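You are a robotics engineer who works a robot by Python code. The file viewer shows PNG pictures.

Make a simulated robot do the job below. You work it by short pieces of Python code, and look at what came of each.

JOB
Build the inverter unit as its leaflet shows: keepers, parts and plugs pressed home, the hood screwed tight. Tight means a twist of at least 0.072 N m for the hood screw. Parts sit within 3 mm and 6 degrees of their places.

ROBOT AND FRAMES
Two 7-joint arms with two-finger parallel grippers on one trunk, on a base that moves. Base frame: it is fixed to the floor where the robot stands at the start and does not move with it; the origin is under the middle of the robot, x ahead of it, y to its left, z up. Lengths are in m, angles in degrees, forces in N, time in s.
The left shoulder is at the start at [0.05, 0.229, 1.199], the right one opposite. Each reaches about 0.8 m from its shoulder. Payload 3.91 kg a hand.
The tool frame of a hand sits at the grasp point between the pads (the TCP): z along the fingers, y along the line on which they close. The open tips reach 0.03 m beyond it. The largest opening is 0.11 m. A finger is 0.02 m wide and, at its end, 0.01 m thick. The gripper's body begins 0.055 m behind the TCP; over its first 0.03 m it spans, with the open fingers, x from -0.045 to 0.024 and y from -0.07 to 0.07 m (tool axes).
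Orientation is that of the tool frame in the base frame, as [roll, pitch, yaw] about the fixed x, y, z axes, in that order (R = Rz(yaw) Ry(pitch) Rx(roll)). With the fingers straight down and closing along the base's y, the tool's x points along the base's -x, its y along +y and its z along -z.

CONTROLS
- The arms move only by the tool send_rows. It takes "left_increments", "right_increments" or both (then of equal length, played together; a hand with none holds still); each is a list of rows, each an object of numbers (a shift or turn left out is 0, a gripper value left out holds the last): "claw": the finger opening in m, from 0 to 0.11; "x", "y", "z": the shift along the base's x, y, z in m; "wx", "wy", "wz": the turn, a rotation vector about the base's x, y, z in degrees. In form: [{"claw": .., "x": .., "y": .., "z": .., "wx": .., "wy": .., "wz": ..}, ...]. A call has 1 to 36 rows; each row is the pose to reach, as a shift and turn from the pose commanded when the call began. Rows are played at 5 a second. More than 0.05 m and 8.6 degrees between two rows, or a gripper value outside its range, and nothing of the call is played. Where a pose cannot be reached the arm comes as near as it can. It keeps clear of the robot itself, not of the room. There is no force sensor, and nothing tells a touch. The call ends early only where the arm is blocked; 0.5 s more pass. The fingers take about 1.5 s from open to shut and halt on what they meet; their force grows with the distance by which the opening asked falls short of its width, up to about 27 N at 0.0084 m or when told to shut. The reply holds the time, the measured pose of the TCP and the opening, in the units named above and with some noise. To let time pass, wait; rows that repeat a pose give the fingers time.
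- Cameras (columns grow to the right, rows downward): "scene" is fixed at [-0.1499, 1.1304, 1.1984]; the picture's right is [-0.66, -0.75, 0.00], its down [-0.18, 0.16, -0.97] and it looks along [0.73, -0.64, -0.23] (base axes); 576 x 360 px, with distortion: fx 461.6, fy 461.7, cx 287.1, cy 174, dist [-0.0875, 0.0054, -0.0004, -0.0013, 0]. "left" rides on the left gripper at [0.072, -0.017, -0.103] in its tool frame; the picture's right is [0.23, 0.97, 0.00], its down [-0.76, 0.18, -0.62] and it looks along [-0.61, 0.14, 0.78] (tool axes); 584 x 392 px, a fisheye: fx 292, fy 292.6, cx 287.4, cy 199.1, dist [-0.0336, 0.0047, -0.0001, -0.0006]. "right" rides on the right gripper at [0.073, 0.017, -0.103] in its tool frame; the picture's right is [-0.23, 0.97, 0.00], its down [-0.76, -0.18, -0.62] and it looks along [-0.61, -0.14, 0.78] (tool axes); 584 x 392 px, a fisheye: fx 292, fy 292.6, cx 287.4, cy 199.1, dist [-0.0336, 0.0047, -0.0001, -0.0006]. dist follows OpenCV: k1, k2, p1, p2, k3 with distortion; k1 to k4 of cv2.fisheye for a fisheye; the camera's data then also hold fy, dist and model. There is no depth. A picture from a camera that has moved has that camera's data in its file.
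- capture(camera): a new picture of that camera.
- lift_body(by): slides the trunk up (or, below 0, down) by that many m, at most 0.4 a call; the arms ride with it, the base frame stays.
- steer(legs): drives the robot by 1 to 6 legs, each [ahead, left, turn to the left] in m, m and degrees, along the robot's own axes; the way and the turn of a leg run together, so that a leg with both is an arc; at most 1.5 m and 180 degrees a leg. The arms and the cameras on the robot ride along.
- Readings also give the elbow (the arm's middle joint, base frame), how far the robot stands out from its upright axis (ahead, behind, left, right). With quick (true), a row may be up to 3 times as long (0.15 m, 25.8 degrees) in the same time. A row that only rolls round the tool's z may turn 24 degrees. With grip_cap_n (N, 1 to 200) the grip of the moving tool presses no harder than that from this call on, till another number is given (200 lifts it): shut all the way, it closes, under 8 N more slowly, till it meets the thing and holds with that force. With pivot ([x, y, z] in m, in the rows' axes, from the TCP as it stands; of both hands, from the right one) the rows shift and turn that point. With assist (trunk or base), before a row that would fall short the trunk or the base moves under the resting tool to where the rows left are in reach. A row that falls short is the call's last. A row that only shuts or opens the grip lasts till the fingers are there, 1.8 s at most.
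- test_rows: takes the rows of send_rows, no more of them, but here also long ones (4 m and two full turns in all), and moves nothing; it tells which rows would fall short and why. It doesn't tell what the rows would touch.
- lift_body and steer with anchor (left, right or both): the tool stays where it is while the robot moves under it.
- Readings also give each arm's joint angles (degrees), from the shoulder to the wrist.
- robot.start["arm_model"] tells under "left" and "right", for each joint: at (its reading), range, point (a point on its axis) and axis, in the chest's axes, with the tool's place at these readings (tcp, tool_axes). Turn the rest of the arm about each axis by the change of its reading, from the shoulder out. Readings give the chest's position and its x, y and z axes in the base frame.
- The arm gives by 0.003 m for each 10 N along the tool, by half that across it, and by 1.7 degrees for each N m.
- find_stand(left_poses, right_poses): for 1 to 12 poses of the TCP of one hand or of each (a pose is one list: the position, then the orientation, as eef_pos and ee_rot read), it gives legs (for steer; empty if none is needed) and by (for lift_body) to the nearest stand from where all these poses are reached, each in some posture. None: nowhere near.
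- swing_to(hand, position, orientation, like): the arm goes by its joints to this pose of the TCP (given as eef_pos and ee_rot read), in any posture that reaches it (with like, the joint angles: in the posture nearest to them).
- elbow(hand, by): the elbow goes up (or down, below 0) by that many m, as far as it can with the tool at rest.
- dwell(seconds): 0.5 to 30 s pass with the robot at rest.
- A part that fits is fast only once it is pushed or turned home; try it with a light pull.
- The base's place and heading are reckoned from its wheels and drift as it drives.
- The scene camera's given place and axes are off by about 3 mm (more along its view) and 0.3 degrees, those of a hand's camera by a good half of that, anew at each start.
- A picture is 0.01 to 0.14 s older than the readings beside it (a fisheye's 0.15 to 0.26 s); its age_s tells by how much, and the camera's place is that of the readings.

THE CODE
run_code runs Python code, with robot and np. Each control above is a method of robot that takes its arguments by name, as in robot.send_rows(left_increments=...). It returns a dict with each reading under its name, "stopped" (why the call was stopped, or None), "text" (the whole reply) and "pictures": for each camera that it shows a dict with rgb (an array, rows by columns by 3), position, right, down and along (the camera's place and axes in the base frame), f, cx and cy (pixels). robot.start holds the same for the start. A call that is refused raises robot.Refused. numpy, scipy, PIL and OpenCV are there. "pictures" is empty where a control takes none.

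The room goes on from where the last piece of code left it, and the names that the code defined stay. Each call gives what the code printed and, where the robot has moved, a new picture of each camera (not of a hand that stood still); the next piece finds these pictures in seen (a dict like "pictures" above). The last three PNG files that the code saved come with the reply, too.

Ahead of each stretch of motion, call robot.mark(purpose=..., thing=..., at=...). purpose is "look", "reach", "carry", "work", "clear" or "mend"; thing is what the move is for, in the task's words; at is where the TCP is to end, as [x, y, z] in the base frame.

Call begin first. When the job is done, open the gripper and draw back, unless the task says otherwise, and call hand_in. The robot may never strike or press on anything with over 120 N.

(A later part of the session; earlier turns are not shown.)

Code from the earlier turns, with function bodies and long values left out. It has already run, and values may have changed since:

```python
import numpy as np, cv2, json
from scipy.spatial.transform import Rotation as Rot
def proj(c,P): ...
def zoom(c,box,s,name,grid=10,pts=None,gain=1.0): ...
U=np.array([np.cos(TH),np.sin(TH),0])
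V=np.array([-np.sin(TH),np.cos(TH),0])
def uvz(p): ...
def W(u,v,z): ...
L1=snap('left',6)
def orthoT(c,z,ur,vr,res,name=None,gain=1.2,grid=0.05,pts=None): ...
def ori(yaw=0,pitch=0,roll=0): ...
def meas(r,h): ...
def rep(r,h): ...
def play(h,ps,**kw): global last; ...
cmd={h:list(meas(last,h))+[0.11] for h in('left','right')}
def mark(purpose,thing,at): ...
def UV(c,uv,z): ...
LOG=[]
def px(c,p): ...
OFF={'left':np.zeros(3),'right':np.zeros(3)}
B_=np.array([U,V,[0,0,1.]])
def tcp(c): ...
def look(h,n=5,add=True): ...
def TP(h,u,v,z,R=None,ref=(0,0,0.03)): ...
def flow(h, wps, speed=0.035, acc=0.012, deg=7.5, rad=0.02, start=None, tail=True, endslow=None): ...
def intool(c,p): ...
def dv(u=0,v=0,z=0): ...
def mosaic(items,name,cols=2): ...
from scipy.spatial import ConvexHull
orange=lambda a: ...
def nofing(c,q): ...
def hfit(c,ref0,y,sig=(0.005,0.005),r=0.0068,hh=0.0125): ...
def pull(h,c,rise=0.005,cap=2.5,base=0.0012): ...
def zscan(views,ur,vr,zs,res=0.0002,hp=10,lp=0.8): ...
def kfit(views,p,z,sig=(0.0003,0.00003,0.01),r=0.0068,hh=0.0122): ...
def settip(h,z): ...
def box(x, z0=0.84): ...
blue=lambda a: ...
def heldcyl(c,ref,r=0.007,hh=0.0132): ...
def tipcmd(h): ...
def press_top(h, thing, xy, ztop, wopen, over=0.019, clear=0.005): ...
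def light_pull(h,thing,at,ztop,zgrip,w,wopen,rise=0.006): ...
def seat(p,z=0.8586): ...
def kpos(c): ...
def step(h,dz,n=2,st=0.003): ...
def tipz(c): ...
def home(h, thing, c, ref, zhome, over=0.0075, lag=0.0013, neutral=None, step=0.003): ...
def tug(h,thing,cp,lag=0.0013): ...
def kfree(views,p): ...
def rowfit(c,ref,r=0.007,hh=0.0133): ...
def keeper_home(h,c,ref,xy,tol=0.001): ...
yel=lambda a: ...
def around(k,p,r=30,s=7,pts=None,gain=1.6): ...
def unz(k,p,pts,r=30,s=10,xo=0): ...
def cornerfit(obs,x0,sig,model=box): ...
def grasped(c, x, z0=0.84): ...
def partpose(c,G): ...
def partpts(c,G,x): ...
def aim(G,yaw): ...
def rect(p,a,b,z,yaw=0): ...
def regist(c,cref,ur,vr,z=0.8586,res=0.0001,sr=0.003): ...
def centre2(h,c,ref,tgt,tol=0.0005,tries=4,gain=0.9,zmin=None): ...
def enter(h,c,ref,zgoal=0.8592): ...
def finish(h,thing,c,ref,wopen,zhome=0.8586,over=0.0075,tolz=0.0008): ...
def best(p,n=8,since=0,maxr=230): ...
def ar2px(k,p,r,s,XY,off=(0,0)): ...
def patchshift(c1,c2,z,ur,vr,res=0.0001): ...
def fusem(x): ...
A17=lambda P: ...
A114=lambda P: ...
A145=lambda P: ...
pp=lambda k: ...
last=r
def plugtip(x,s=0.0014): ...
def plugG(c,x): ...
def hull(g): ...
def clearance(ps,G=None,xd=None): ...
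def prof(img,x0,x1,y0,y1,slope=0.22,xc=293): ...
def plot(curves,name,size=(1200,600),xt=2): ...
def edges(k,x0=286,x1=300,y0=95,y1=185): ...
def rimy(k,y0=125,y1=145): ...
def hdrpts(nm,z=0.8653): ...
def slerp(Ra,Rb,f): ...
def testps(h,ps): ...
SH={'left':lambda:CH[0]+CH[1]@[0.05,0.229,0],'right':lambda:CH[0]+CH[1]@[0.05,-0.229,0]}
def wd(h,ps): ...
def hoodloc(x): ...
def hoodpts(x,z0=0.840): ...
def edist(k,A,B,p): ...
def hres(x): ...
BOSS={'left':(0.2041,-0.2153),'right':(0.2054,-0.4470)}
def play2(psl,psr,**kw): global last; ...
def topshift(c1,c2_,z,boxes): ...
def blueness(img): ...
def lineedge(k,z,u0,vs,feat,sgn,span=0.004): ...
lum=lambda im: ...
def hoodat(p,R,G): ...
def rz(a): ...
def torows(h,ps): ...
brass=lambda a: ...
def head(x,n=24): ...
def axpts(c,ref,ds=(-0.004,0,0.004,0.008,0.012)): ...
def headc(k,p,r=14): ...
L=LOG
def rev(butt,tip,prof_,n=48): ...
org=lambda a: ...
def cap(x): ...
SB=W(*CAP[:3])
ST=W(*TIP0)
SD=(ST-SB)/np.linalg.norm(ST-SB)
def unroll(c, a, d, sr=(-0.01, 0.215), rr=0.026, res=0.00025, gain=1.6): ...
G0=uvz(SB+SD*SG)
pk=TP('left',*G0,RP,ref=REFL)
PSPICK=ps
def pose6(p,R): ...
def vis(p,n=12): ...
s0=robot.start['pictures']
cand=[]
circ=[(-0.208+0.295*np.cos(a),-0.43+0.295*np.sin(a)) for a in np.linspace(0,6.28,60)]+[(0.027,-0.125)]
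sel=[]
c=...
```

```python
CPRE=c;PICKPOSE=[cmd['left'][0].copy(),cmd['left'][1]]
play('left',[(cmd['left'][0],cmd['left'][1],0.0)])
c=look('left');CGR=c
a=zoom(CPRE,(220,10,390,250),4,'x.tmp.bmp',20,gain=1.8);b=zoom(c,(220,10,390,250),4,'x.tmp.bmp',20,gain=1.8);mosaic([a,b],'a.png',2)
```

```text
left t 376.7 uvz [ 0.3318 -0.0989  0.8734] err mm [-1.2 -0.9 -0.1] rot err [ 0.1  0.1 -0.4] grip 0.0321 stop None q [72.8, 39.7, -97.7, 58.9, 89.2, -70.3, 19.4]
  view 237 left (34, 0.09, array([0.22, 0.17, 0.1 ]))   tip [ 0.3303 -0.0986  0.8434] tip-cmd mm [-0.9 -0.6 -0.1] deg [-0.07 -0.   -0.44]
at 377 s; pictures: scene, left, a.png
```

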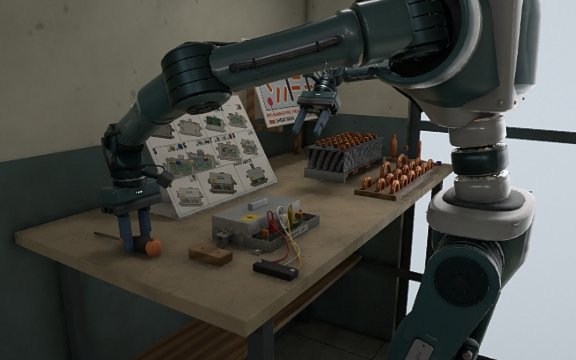

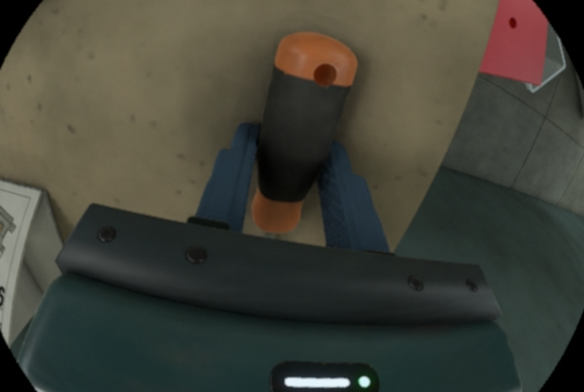

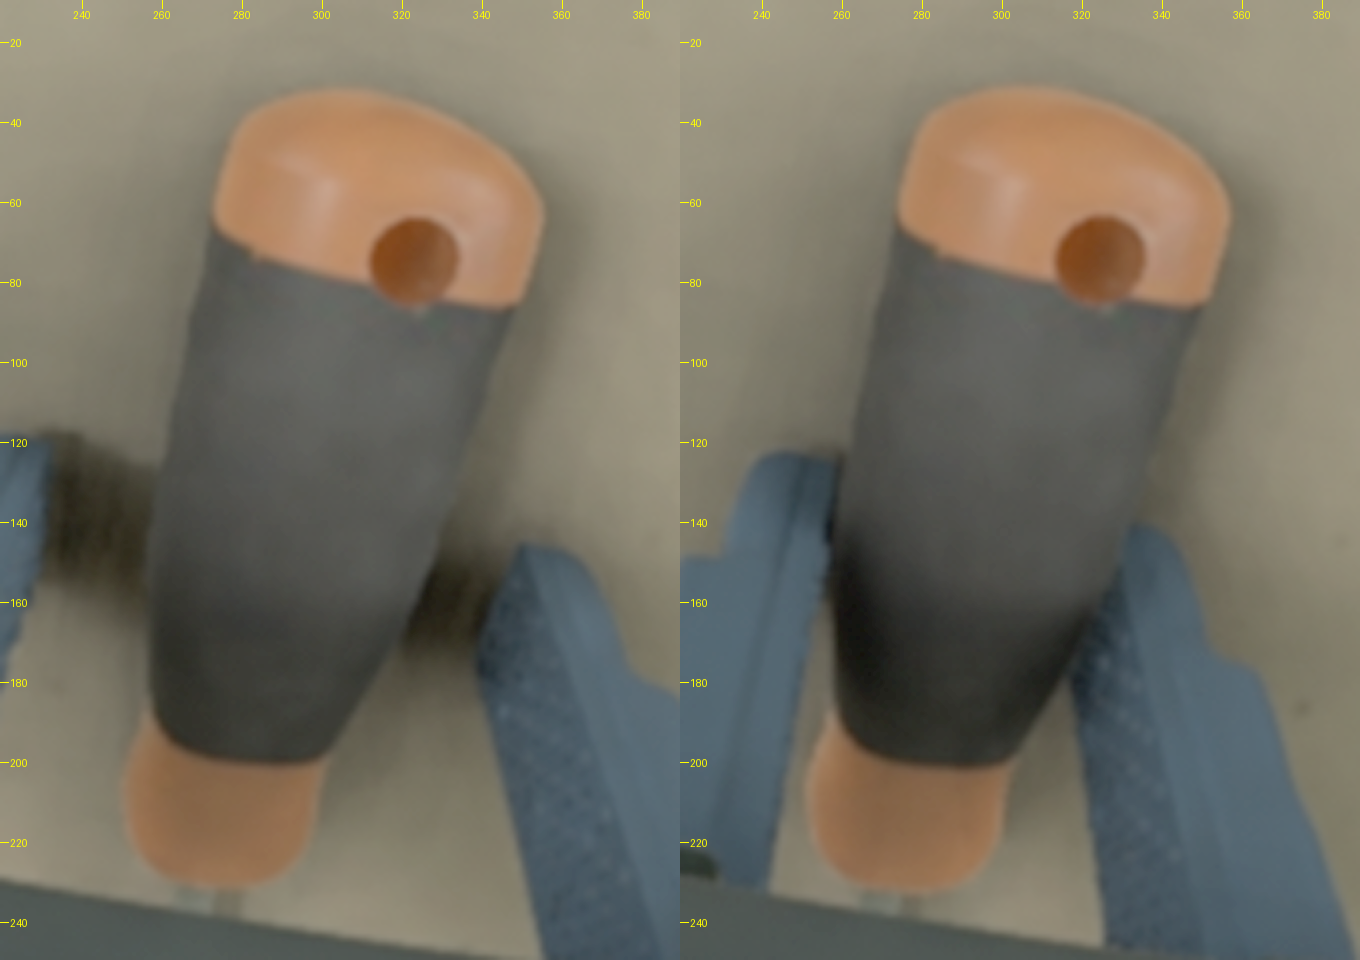

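```python
GL=np.array([-0.0006,0,0.0198]);HO=np.array([0.25,-0.33,1.035]);RL=ori(90,-45);RR=ori(-90,-45)
aa=RL.apply([1,0,0]);print(B_@aa,B_@RR.apply([0,0,1]))
pL=TP('left',*HO,RL,ref=GL)
psl=flow('left',[(cmd['left'][0]+[0,0,0.07],None,None),(pL,RL,None)],rad=0.035,acc=0.01)
pR=W(*HO)+aa*(0.062+0.02+0.03)-OFF['right']
psr=flow('right',[(pR,RR,0.058)],speed=0.025,acc=0.006)
psr=[tuple(cmd['right'])]*(len(psl)-len(psr))+psr
for (p,R,g),(q,Q,_) in zip(psl,psr): print(uvz(p+R.apply(GL)).round(3),'tip',uvz(p+R.apply(GL-[0.144,0,0])).round(3),'butt',uvz(p+R.apply(GL+[0.062,0,0])).round(3),'R tips',uvz(q+Q.apply([0,0,0.03])).round(3))
t=robot.test_rows(left_increments=torows('left',psl),right_increments=torows('right',psr))['text'];print(t)
```

```text
[ 9.97315877e-17 -7.07106781e-01  7.07106781e-01] [ 7.04314683e-18  7.07106781e-01 -7.07106781e-01]
[ 0.332 -0.098  0.863] tip [ 0.476 -0.099  0.855] butt [ 0.27  -0.098  0.867] R tips [ 0.25 -0.61  1.02]
[ 0.332 -0.098  0.883] tip [ 0.476 -0.099  0.874] butt [ 0.27  -0.098  0.886] R tips [ 0.25 -0.61  1.02]
[ 0.332 -0.1    0.909] tip [ 0.476 -0.101  0.9  ] butt [ 0.27  -0.1    0.912] R tips [ 0.25 -0.61  1.02]
[ 0.328 -0.11   0.928] tip [ 0.471 -0.1    0.915] butt [ 0.266 -0.114  0.933] R tips [ 0.25 -0.61  1.02]
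[ 0.321 -0.126  0.937] tip [ 0.462 -0.102  0.917] butt [ 0.261 -0.137  0.945] R tips [ 0.25 -0.61  1.02]
[ 0.314 -0.144  0.945] tip [ 0.45  -0.105  0.918] butt [ 0.256 -0.16   0.956] R tips [ 0.25  -0.604  1.022]
[ 0.308 -0.161  0.953] tip [ 0.438 -0.108  0.919] butt [ 0.252 -0.183  0.968] R tips [ 0.25  -0.593  1.025]
[ 0.301 -0.178  0.961] tip [ 0.423 -0.113  0.919] butt [ 0.249 -0.206  0.979] R tips [ 0.25  -0.577  1.031]
[ 0.295 -0.196  0.969] tip [ 0.407 -0.12   0.92 ] butt [ 0.247 -0.228  0.991] R tips [ 0.25  -0.554  1.038]
[ 0.289 -0.213  0.978] tip [ 0.389 -0.128  0.92 ] butt [ 0.246 -0.25   1.002] R tips [ 0.25  -0.532  1.045]
[ 0.283 -0.23   0.986] tip [ 0.371 -0.137  0.92 ] butt [ 0.245 -0.27   1.014] R tips [ 0.25  -0.509  1.053]
[ 0.277 -0.248  0.994] tip [ 0.351 -0.148  0.921] butt [ 0.245 -0.29   1.026] R tips [ 0.25  -0.486  1.06 ]
[ 0.271 -0.265  1.003] tip [ 0.331 -0.161  0.923] butt [ 0.245 -0.31   1.037] R tips [ 0.25  -0.463  1.068]
[ 0.266 -0.282  1.011] tip [ 0.31  -0.176  0.924] butt [ 0.246 -0.328  1.048] R tips [ 0.25  -0.442  1.075]
[ 0.261 -0.297  1.019] tip [ 0.291 -0.191  0.927] butt [ 0.248 -0.343  1.058] R tips [ 0.25  -0.425  1.08 ]
[ 0.257 -0.31   1.025] tip [ 0.276 -0.204  0.929] butt [ 0.248 -0.355  1.066] R tips [ 0.25  -0.411  1.085]
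[ 0.254 -0.319  1.03 ] tip [ 0.264 -0.215  0.931] butt [ 0.249 -0.364  1.072] R tips [ 0.25  -0.4    1.089]
[ 0.252 -0.326  1.033] tip [ 0.256 -0.223  0.932] butt [ 0.25  -0.37   1.076] R tips [ 0.25  -0.392  1.091]
[ 0.25  -0.329  1.035] tip [ 0.251 -0.227  0.933] butt [ 0.25  -0.373  1.078] R tips [ 0.25  -0.388  1.092]
[ 0.25  -0.33   1.035] tip [ 0.25  -0.228  0.933] butt [ 0.25  -0.374  1.079] R tips [ 0.25  -0.388  1.093]
[ 0.25  -0.33   1.035] tip [ 0.25  -0.228  0.933] butt [ 0.25  -0.374  1.079] R tips [ 0.25  -0.388  1.093]
every row is in reach
at 377 s; pictures: scene
```

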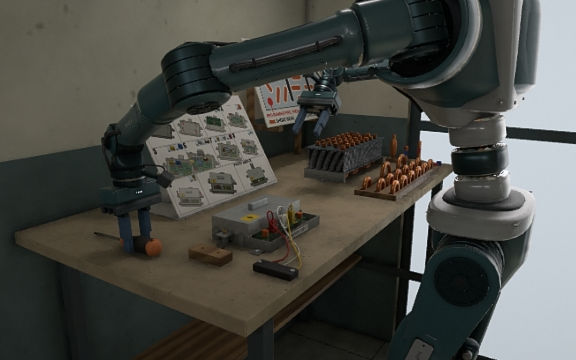

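```python
mark('carry','screwdriver',pL)
play2(psl,psr)
cl=look('left');cr=look('right')
mosaic([zoom(cl,(170,0,430,260),3.5,'x.tmp.bmp',20,gain=1.6),zoom(cr,(170,0,430,260),3.5,'x.tmp.bmp',20,gain=1.6)],'a.png',2)
```

```text
left t 381.2 uvz [ 0.25   -0.3163  1.0479] err mm [-0.3  0.1 -1.5] rot err [ 0.3 -0.1 -0.2] grip 0.0321 stop None q [81.4, 52.3, -91.0, 101.4, 118.5, -52.2, 125.2]
right t 381.2 uvz [ 0.2499 -0.4077  1.1138] err mm [ 0.4  1.1 -0.1] rot err [ 0.   0.2 -0.1] grip 0.058 stop None q [86.3, 32.3, -85.9, 98.6, -71.3, 52.1, -30.7]
  view 238 left (59, 0.1, array([0.6 , 0.39, 0.32]))   tip [ 0.2502 -0.3381  1.0276] tip-cmd mm [-0.1 -0.5 -0.6] deg [ 0.26 -0.26 -0.23]
  view 239 right (37, 0.09, array([0.78, 0.81, 0.51]))   tip [ 0.2502 -0.3874  1.0928] tip-cmd mm [0.7 0.2 0.1] deg [ 0.12  0.18 -0.16]
at 381 s; pictures: scene, right, left, a.png
```

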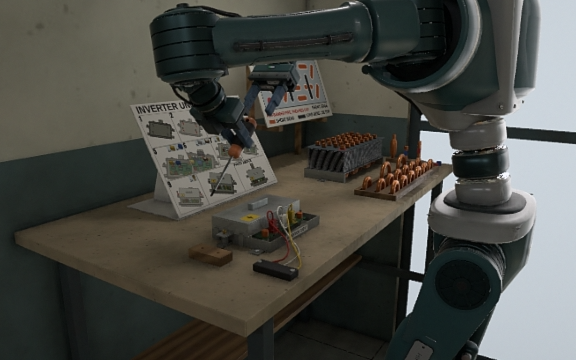

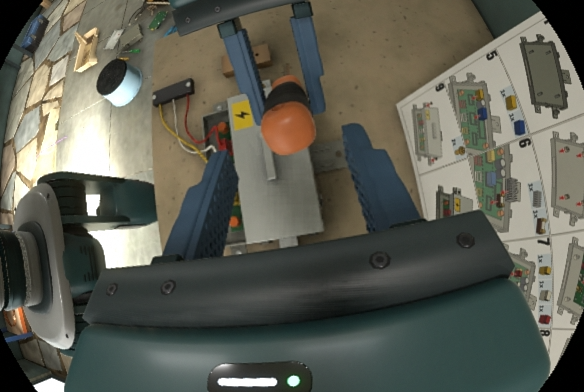

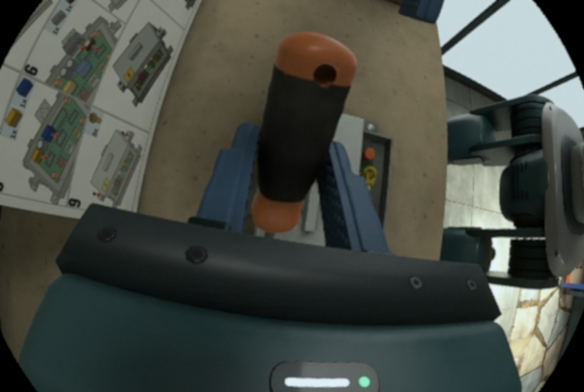

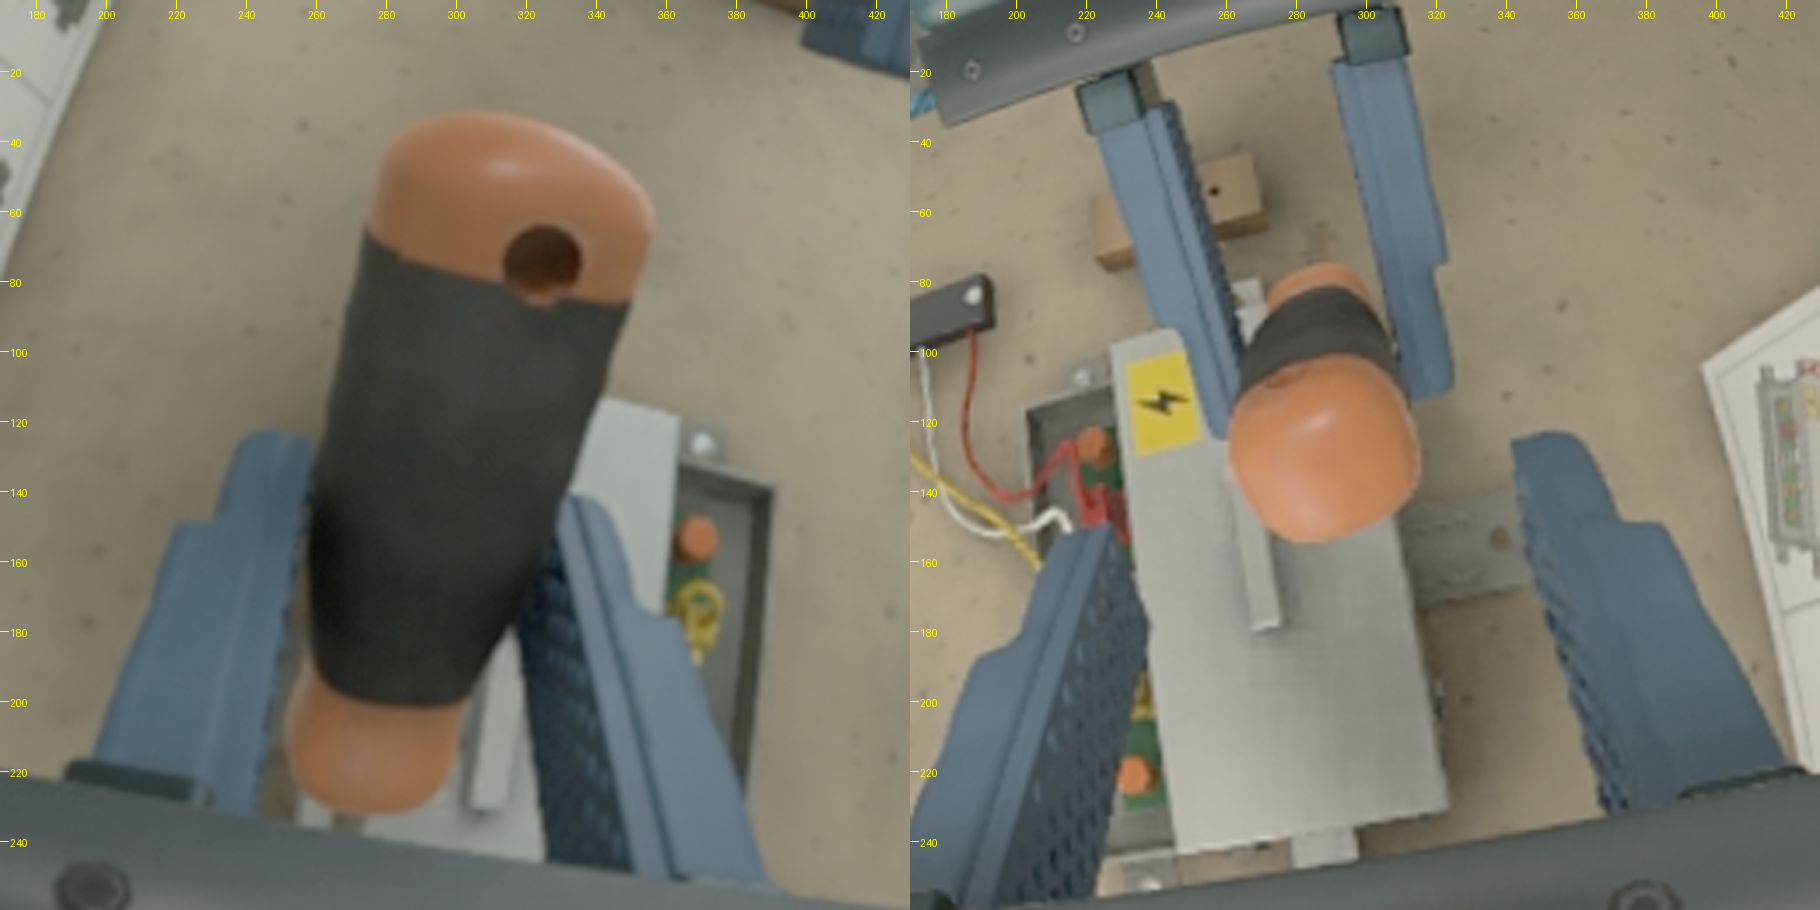

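```python
P0,Q0=tcp(CGR)
BL=Q0.inv().apply(SB-P0);TL=Q0.inv().apply(ST-P0);print('in left tool',BL.round(4),TL.round(4))
PROF=[(0.011*(1-np.cos(a)),max(1e-4,0.0165*np.sin(a))) for a in np.linspace(0,np.pi/2,8)]+[(0.0177,0.0165),(0.055,0.0162),(0.065,0.0155),(0.075,0.014),(0.082,0.012),(0.095,0.0132),(0.103,0.011),(0.107,0.005)]
def revw(a,b,prof_,n=48):
    d=(b-a)/np.linalg.norm(b-a);e1=np.cross(d,U if abs(d@U)<0.9 else V);e1/=np.linalg.norm(e1);e2=np.cross(d,e1);t=np.linspace(0,2*np.pi,n,endpoint=False)
    return np.concatenate([a+d*s+r*(np.cos(t)[:,None]*e1+np.sin(t)[:,None]*e2) for s,r in prof_])
def ovl(c,a,b,box,s=5,gain=1.6):
    P=proj(c,revw(a,b,PROF));pts=np.r_[P[ConvexHull(P).vertices],proj(c,b)];return zoom(c,box,s,'x.tmp.bmp',10,pts=pts,gain=gain)
Pl,Ql=tcp(cl);Pr,Qr=tcp(cr);Bw=Pl+Ql.apply(BL);Tw=Pl+Ql.apply(TL)
print('in right tool',Qr.inv().apply(Bw-Pr).round(4),Qr.inv().apply(Tw-Pr).round(4))
ml=meas(last,'left');mr=meas(last,'right');print('by readings',mr[1].inv().apply(ml[0]+ml[1].apply(BL)-mr[0]).round(4),mr[1].inv().apply(ml[0]+ml[1].apply(TL)-mr[0]).round(4))
mosaic([ovl(cl,Bw,Tw,(230,20,380,245),4),ovl(cr,Bw,Tw,(240,50,340,165),8)],'a.png',2)
```

```text
in left tool [0.0614 0.0001 0.0196] [-0.1445  0.0018  0.0196]
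in right tool [-0.0012 -0.0005  0.0495] [-0.0007 -0.0009  0.2553]
by readings [-0.002  -0.0002  0.05  ] [-0.0012 -0.0005  0.2558]
at 381 s; pictures: a.png
```

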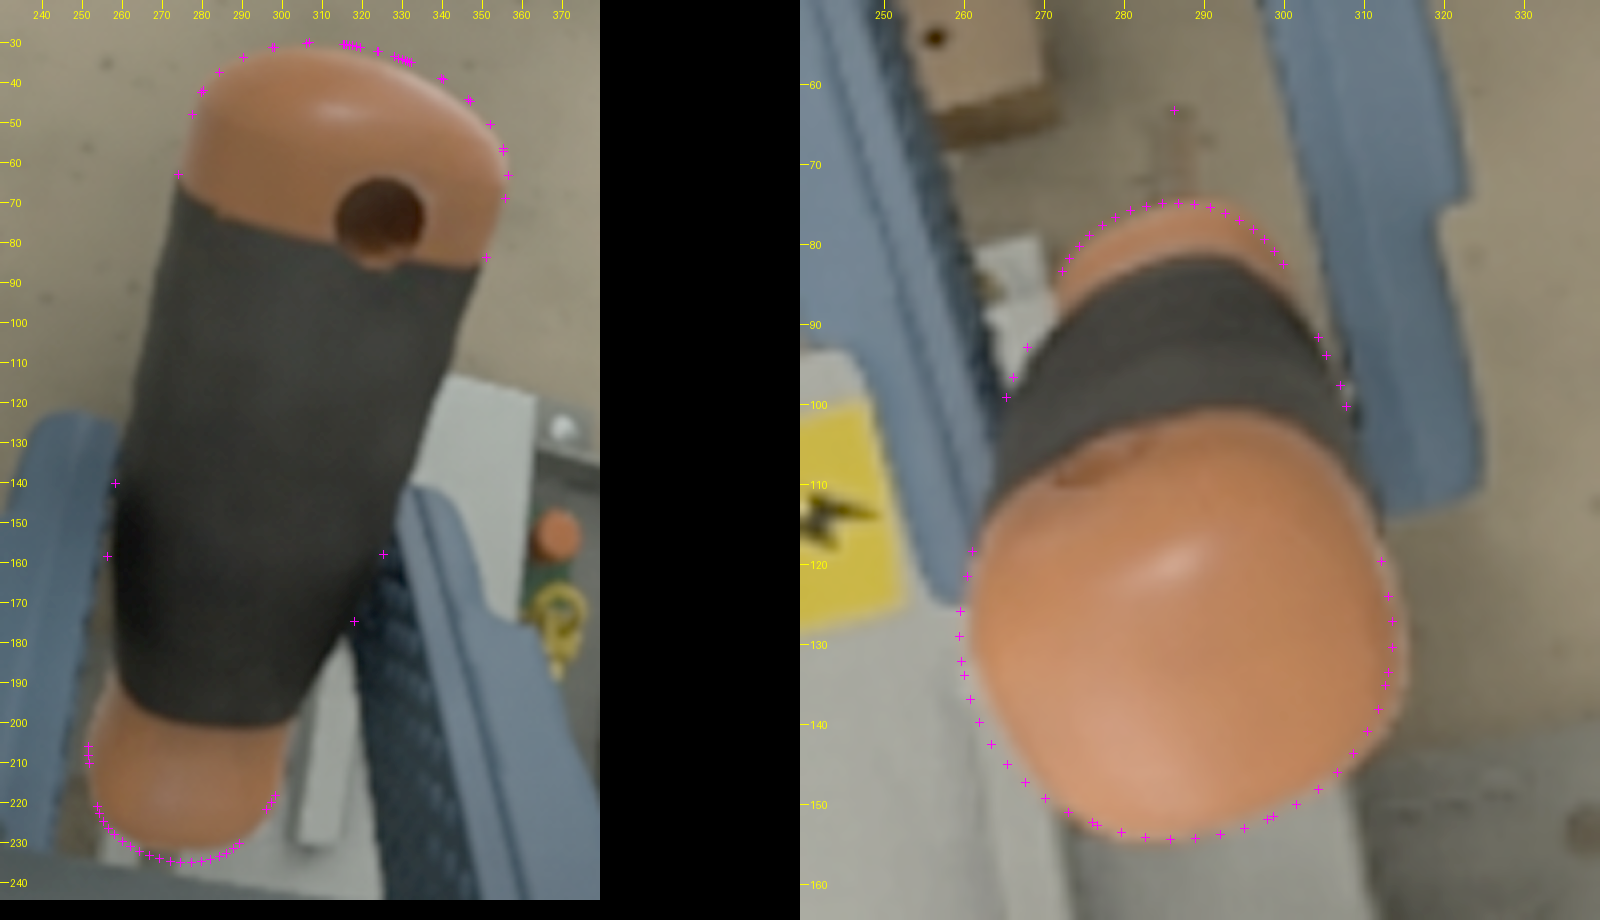

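```python
p0,R0_,_=cmd['right']
R1=R0_*Rot.from_euler('z',-11,degrees=True);p1=p0+R0_.apply([-0.0010,-0.0001,0.0495+0.013])
ps=flow('right',[(p1,R1,None)],speed=0.02,acc=0.008,endslow=0.004)
print(len(ps))
if testps('right',ps):
    mark('reach','screwdriver',p1)
    play('right',ps)
    cl=look('left');cr=look('right')
    Pl,Ql=tcp(cl);Pr,Qr=tcp(cr);Bw=Pl+Ql.apply(BL);Tw=Pl+Ql.apply(TL)
    print('in right tool',Qr.inv().apply(Bw-Pr).round(4),Qr.inv().apply(Tw-Pr).round(4))
    ml=meas(last,'left');mr=meas(last,'right');print('by readings',mr[1].inv().apply(ml[0]+ml[1].apply(BL)-mr[0]).round(4),mr[1].inv().apply(ml[0]+ml[1].apply(TL)-mr[0]).round(4))
    mosaic([ovl(cl,Bw,Tw,(170,0,440,250),3.5),ovl(cr,Bw,Tw,(170,30,420,270),3.6)],'a.png',2)
```

```text
8
every row is in reach
right t 382.9 uvz [ 0.2514 -0.3652  1.069 ] err mm [2.  0.1 0. ] rot err [-0.   0.1  0. ] grip 0.058 stop None q [81.8, 24.9, -88.0, 93.8, -77.2, 47.8, -40.1]
  view 240 left (44, 0.12, array([0.67, 0.41, 0.36]))   tip [ 0.2503 -0.3378  1.0274] tip-cmd mm [ 0.  -0.2 -0.9] deg [ 0.23 -0.27 -0.28]
Traceback (most recent call last):
  File "code31", line 18, in look
    addview(c);c['pri2']=applymc(c['pri'],MC[h]);setpose(c,c['pri2'])
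    ~~~~~~~^^^
  File "code29", line 39, in addview
    c['raw']={n:c[n] for n in('position','right','down','along')};c['pri']={n:prior(c)[n] for n in('position','right','down','along')}
                                                                              ~~~~~^^^
  File "code29", line 31, in prior
    e=camAt(c['h'],*meas(c['r'],c['h']));k['position']=(c['position']+e['position'])/2
  File "code10", line 12, in camAt
    c=dict(base if base is not None else (L1 if h=='left' else R1));c['position']=np.array(p)+R.apply(MOUNT[h][0]);M=MOUNT[h][1]@R.as_matrix().T
TypeError: Single rotation is not subscriptable.
at 383 s; pictures: scene, right
```

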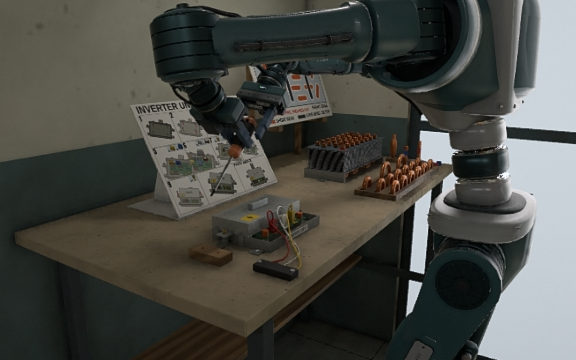

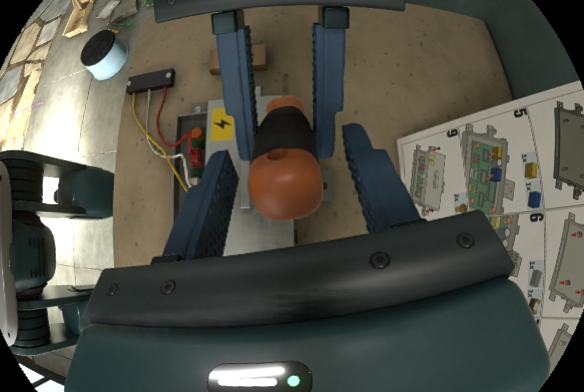

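```python
R1=dict(robot.start['pictures']['right']);print(L1.keys(),R1.keys())
if 'q' not in LOG[-1]: LOG.pop()
cr=look('right')
Pl,Ql=tcp(cl);Pr,Qr=tcp(cr);Bw=Pl+Ql.apply(BL);Tw=Pl+Ql.apply(TL)
print('in right tool',Qr.inv().apply(Bw-Pr).round(4),Qr.inv().apply(Tw-Pr).round(4))
ml=meas(last,'left');mr=meas(last,'right');print('by readings',mr[1].inv().apply(ml[0]+ml[1].apply(BL)-mr[0]).round(4),mr[1].inv().apply(ml[0]+ml[1].apply(TL)-mr[0]).round(4))
mosaic([ovl(cl,Bw,Tw,(170,0,440,250),3.5),ovl(cr,Bw,Tw,(170,30,420,270),3.6)],'a.png',2)
```

```text
dict_keys(['position', 'right', 'down', 'along', 'f', 'cx', 'cy', 'fy', 'dist', 'model', 'age_s', 'rgb', 'rs', 'h', 'raw', 'pri', 'q', 'loose']) dict_keys(['position', 'right', 'down', 'along', 'f', 'cx', 'cy', 'fy', 'dist', 'model', 'age_s', 'rgb'])
  view 241 right (73, 0.09, array([0.44, 0.42, 0.27]))   tip [ 0.2517 -0.3453  1.0486] tip-cmd mm [ 2.3 -1.2  0.8] deg [ 0.16  0.23 -0.05]
in right tool [ 0.0009 -0.0018 -0.0112] [ 0.0011 -0.0016  0.1947]
by readings [ 0.0001 -0.0018 -0.0118] [ 0.0011 -0.0018  0.1941]
at 383 s; pictures: a.png
```

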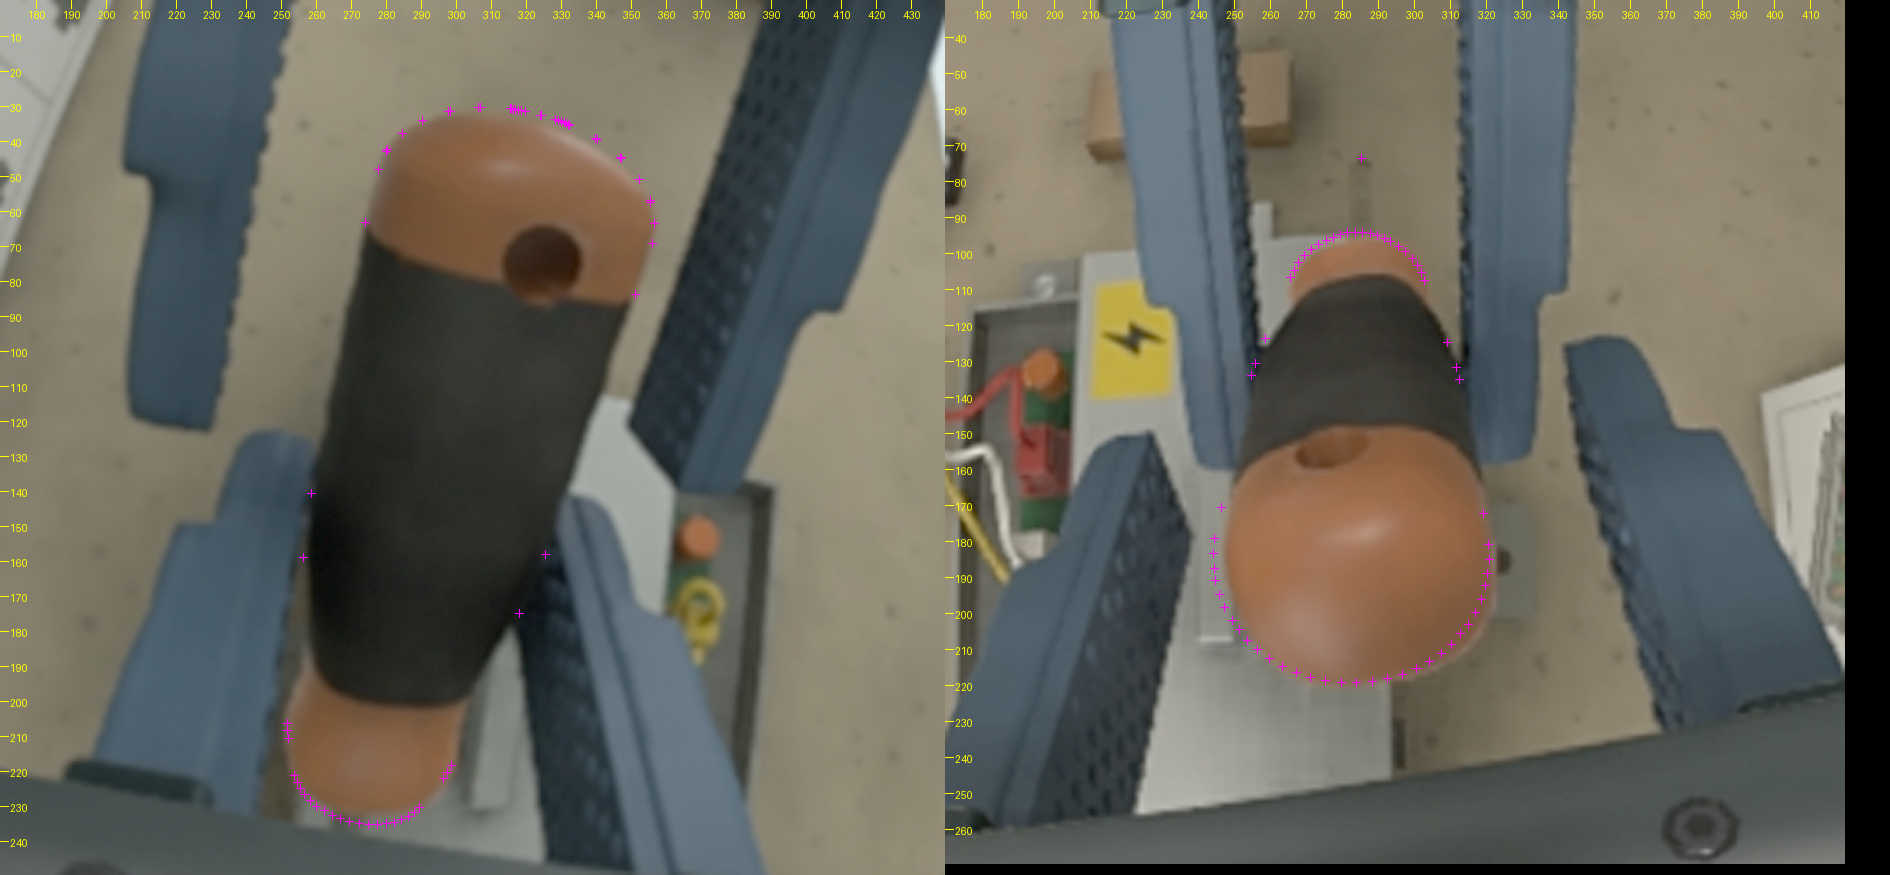

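```python
p0,Rq,_=cmd['right'];p1=p0+Rq.apply([0.0006,-0.0011,0])
play('right',[(p1,Rq,0.045),(p1,Rq,0.0)])
cl=look('left');cr=look('right')
Pl,Ql=tcp(cl);Pr,Qr=tcp(cr);Bw=Pl+Ql.apply(BL);Tw=Pl+Ql.apply(TL)
print('in right tool',Qr.inv().apply(Bw-Pr).round(4),Qr.inv().apply(Tw-Pr).round(4),last['left_grip_width'])
mosaic([ovl(cl,Bw,Tw,(170,0,440,250),3.5),ovl(cr,Bw,Tw,(170,30,420,270),3.6)],'a.png',2)
```

```text
right t 383.8 uvz [ 0.2498 -0.3645  1.0689] err mm [ 1.6  0.5 -0.4] rot err [-0.   0.1 -0.1] grip 0.031 stop None q [81.9, 24.9, -88.1, 94.3, -77.6, 47.5, -39.5]
  view 242 left (43, 0.13, array([0.66, 0.44, 0.36]))   tip [ 0.2495 -0.3382  1.0272] tip-cmd mm [-0.8 -0.5 -1. ] deg [ 0.27 -0.24 -0.4 ]
  view 243 right (75, 0.08, array([0.47, 0.42, 0.27]))   tip [ 0.2502 -0.344   1.048 ] tip-cmd mm [ 2.  -0.2 -0. ] deg [ 0.14  0.19 -0.09]
in right tool [-0.0002 -0.0014 -0.0126] [ 0.0003 -0.0011  0.1932] 0.0321
at 384 s; pictures: scene, right, a.png
```

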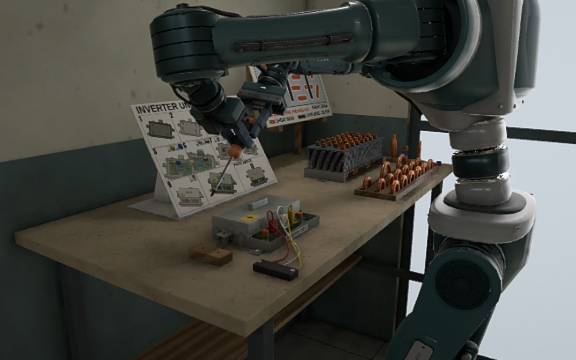

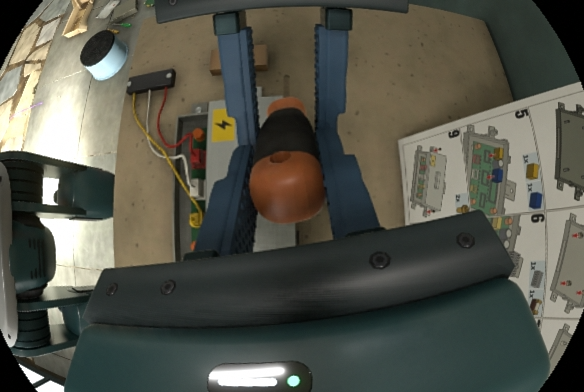

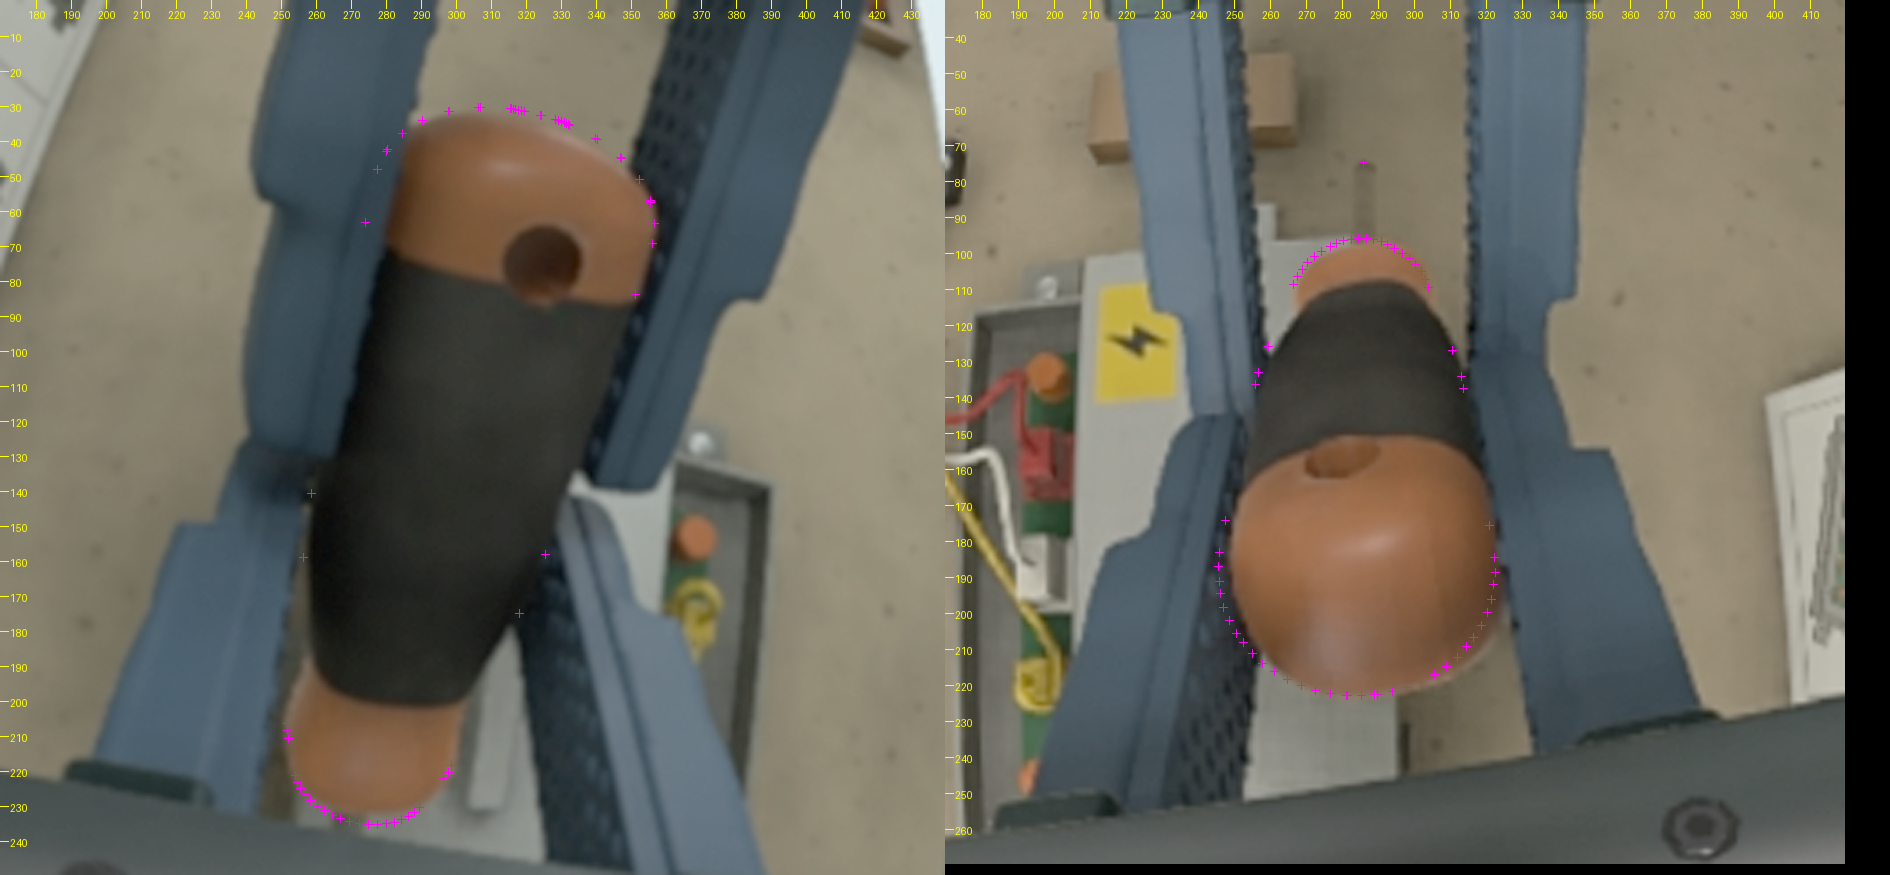

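```python
HOPOSE={h:[cmd[h][0].copy(),cmd[h][1]] for h in cmd};before=dict(last)
def avgread(n=6):
    rs=[robot.capture(camera='scene') for i in range(n)]
    return rs
print(robot.capture(camera='scene').keys())
ctr=np.r_[last['robot x, y, heading'][:2],0]
mark('carry','screwdriver',ctr+rz(10).apply(cmd['right'][0]-ctr))
r=robot.steer(legs=[[0,0,10]]);last=r;print(r['text']);print(before['robot x, y, heading'],before['chest position'],before['chest axes'])
```

```text
dict_keys(['stopped', 'text', 'taken', 'pictures'])
t: 385.0
left_eef_pos: [0.6082, 0.6127, 1.049]
left_ee_rot: [-179.7, -44.7, -64.8]
left_grip_width: 0.032
left_joint angles: [81.4, 52.2, -91.0, 101.4, 118.5, -52.3, 125.1]
left_elbow: [0.2681, 0.8337, 1.2206]
right_eef_pos: [0.6285, 0.5692, 1.0695]
right_ee_rot: [169.3, -44.1, 131.0]
right_grip_width: 0.031
right_joint angles: [81.9, 24.9, -88.1, 94.3, -77.6, 47.5, -39.5]
right_elbow: [0.6907, 0.1484, 1.2117]
trunk travel left (down, up): [-0.471, 0.032]
robot x, y, heading: [0.243, 0.3091, 25.9]
stands out: [0.521, 0.295, 0.524, 0.4]
chest position: [0.2419, 0.3096, 1.2512]
chest axes: [[0.901, 0.4339, -0.0001], [-0.4339, 0.901, 0.0004], [0.0003, -0.0003, 1.0]]
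[0.2455, 0.3123, 15.7] [0.2417, 0.31, 1.2512] [[0.962, 0.2729, -0.0001], [-0.2729, 0.962, -0.0001], [0.0001, 0.0001, 1.0]]
at 385 s; pictures: scene, right, left
```

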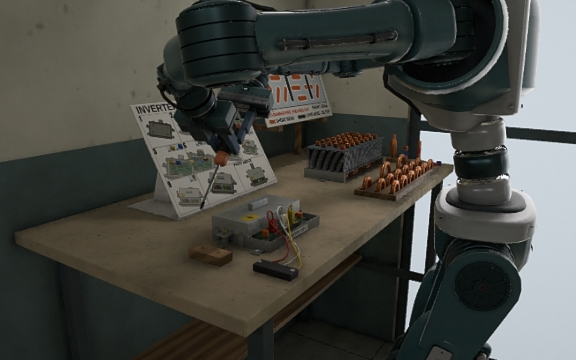

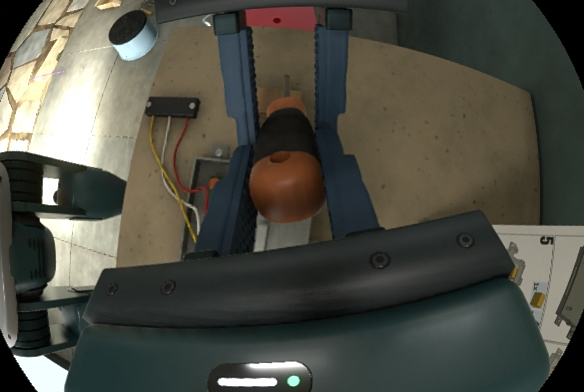

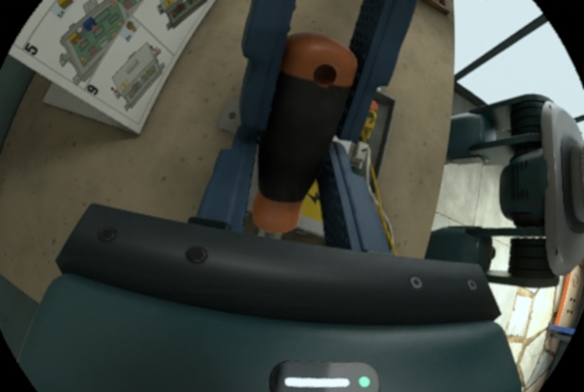

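```python
hd=lambda r:np.degrees(np.arctan2(r['chest axes'][0][1],r['chest axes'][0][0]))
dth=hd(last)-hd(before);print(dth)
c0=np.array(before['chest position']);c1=np.array(last['chest position'])
for h in cmd:
    cmd[h][0]=c1+rz(dth).apply(cmd[h][0]-c0);cmd[h][1]=rz(dth)*cmd[h][1];rep(last,h)
cl=look('left');cr=look('right')
for c_ in (cl,cr):
    p,R=tcp(c_);m=meas(last,c_['h']);print('true-read',(B_@(p-m[0])*1000).round(1),np.degrees((R*m[1].inv()).as_rotvec()).round(2))
print([uvz(SH[h]()) for h in SH])
```

```text
9.876781227372852
left t 385.0 uvz [ 0.2228 -0.2405  1.049 ] err mm [-1.  -1.3 -0.4] rot err [ 0.4 -0.1 -0.4] grip 0.032 stop None q [81.4, 52.2, -91.0, 101.4, 118.5, -52.3, 125.1]
right t 385.0 uvz [ 0.2304 -0.2879  1.0695] err mm [ 0.3 -0.5  0.2] rot err [ 0.1  0.1 -0.1] grip 0.031 stop None q [81.9, 24.9, -88.1, 94.3, -77.6, 47.5, -39.5]
  view 244 left (75, 0.1, array([0.34, 0.32, 0.15]))   tip [ 0.226  -0.258   1.0272] tip-cmd mm [-1.4  2.1 -1. ] deg [ 0.22 -0.24 -0.17]
  view 245 right (85, 0.09, array([0.43, 0.44, 0.21]))   tip [ 0.2275 -0.2644  1.0478] tip-cmd mm [ 1.   2.1 -0.3] deg [0.09 0.1  0.06]
true-read [-0.5  3.4 -0.5] [-0.09 -0.11  0.19]
true-read [ 0.7  2.6 -0.5] [ 0.   -0.03  0.13]
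[array([-0.1608, -0.2029,  1.2585]), array([-0.1613, -0.6608,  1.2585])]
at 385 s; pictures: none, as the robot has not moved
```

```python
SH={h:(lambda s=s:np.array(last['chest position'])+np.array(last['chest axes']).T@np.array([0.0505,s*0.229,0.0043])) for h,s in (('left',1),('right',-1))}
CH=(np.array(last['chest position']),np.array(last['chest axes']).T)
OFF0=dict(OFF);OFF={'left':dv(-0.0007,0.0026,-0.0003),'right':dv(0.0004,0.0023,0)}
print([uvz(SH[h]()) for h in SH])
bl=best((*BOSS['left'],0.871),12,since=221);print(bl)
br=best((*BOSS['right'],0.871),12,since=228);print(br)
def top(c,b,z=0.8712,r=0.008): return orthoT(c,z,(b[0]-r,b[0]+r),(b[1]-r,b[1]+r),0.00005,gain=1.3,grid=0)
mosaic([top(L[i],BOSS['left']) for i in (221,222,223,224,225,226)]+[top(L[i],BOSS['right']) for i in (230,231,232,233,234,235)],'a.png',6)
ims=[unroll(L[i],SB,SD,sr=(0.185,0.212),rr=0.007,res=0.00005)[0] for i in (117,118,119,102)]
for i in (117,118,119,102): n=B_@unroll(L[i],SB,SD,sr=(0.2,0.201))[4];print(i,np.degrees(np.arctan2(n[1],n[2])).round())
mosaic(ims,'b.png',2)
```

```text
[array([-0.2018, -0.1974,  1.2556]), array([-0.1237, -0.6488,  1.2554])]
[(np.float64(0.145), 224, 'left', array([290., 148.])), (np.float64(0.146), 223, 'left', array([289., 146.])), (np.float64(0.149), 222, 'left', array([290., 144.])), (np.float64(0.156), 221, 'left', array([289., 139.])), (np.float64(0.336), 245, 'right', array([277., 150.])), (np.float64(0.368), 243, 'right', array([251.,  93.])), (np.float64(0.369), 241, 'right', array([250.,  92.])), (np.float64(0.429), 239, 'right', array([261.,  86.]))]
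[(np.float64(0.146), 233, 'left', array([290., 146.])), (np.float64(0.146), 234, 'left', array([289., 149.])), (np.float64(0.148), 231, 'left', array([288., 143.])), (np.float64(0.155), 229, 'left', array([290., 137.])), (np.float64(0.34), 238, 'left', array([319., 102.])), (np.float64(0.34), 240, 'left', array([319., 102.])), (np.float64(0.34), 242, 'left', array([318., 102.])), (np.float64(0.363), 228, 'right', array([248.,  64.])), (np.float64(0.363), 230, 'right', array([248.,  64.])), (np.float64(0.363), 232, 'right', array([248.,  64.])), (np.float64(0.363), 235, 'right', array([248.,  64.])), (np.float64(0.38), 244, 'left', array([332.,  54.]))]
117 -24.0
118 -33.0
119 -34.0
102 37.0
at 385 s; pictures: a.png, b.png
```

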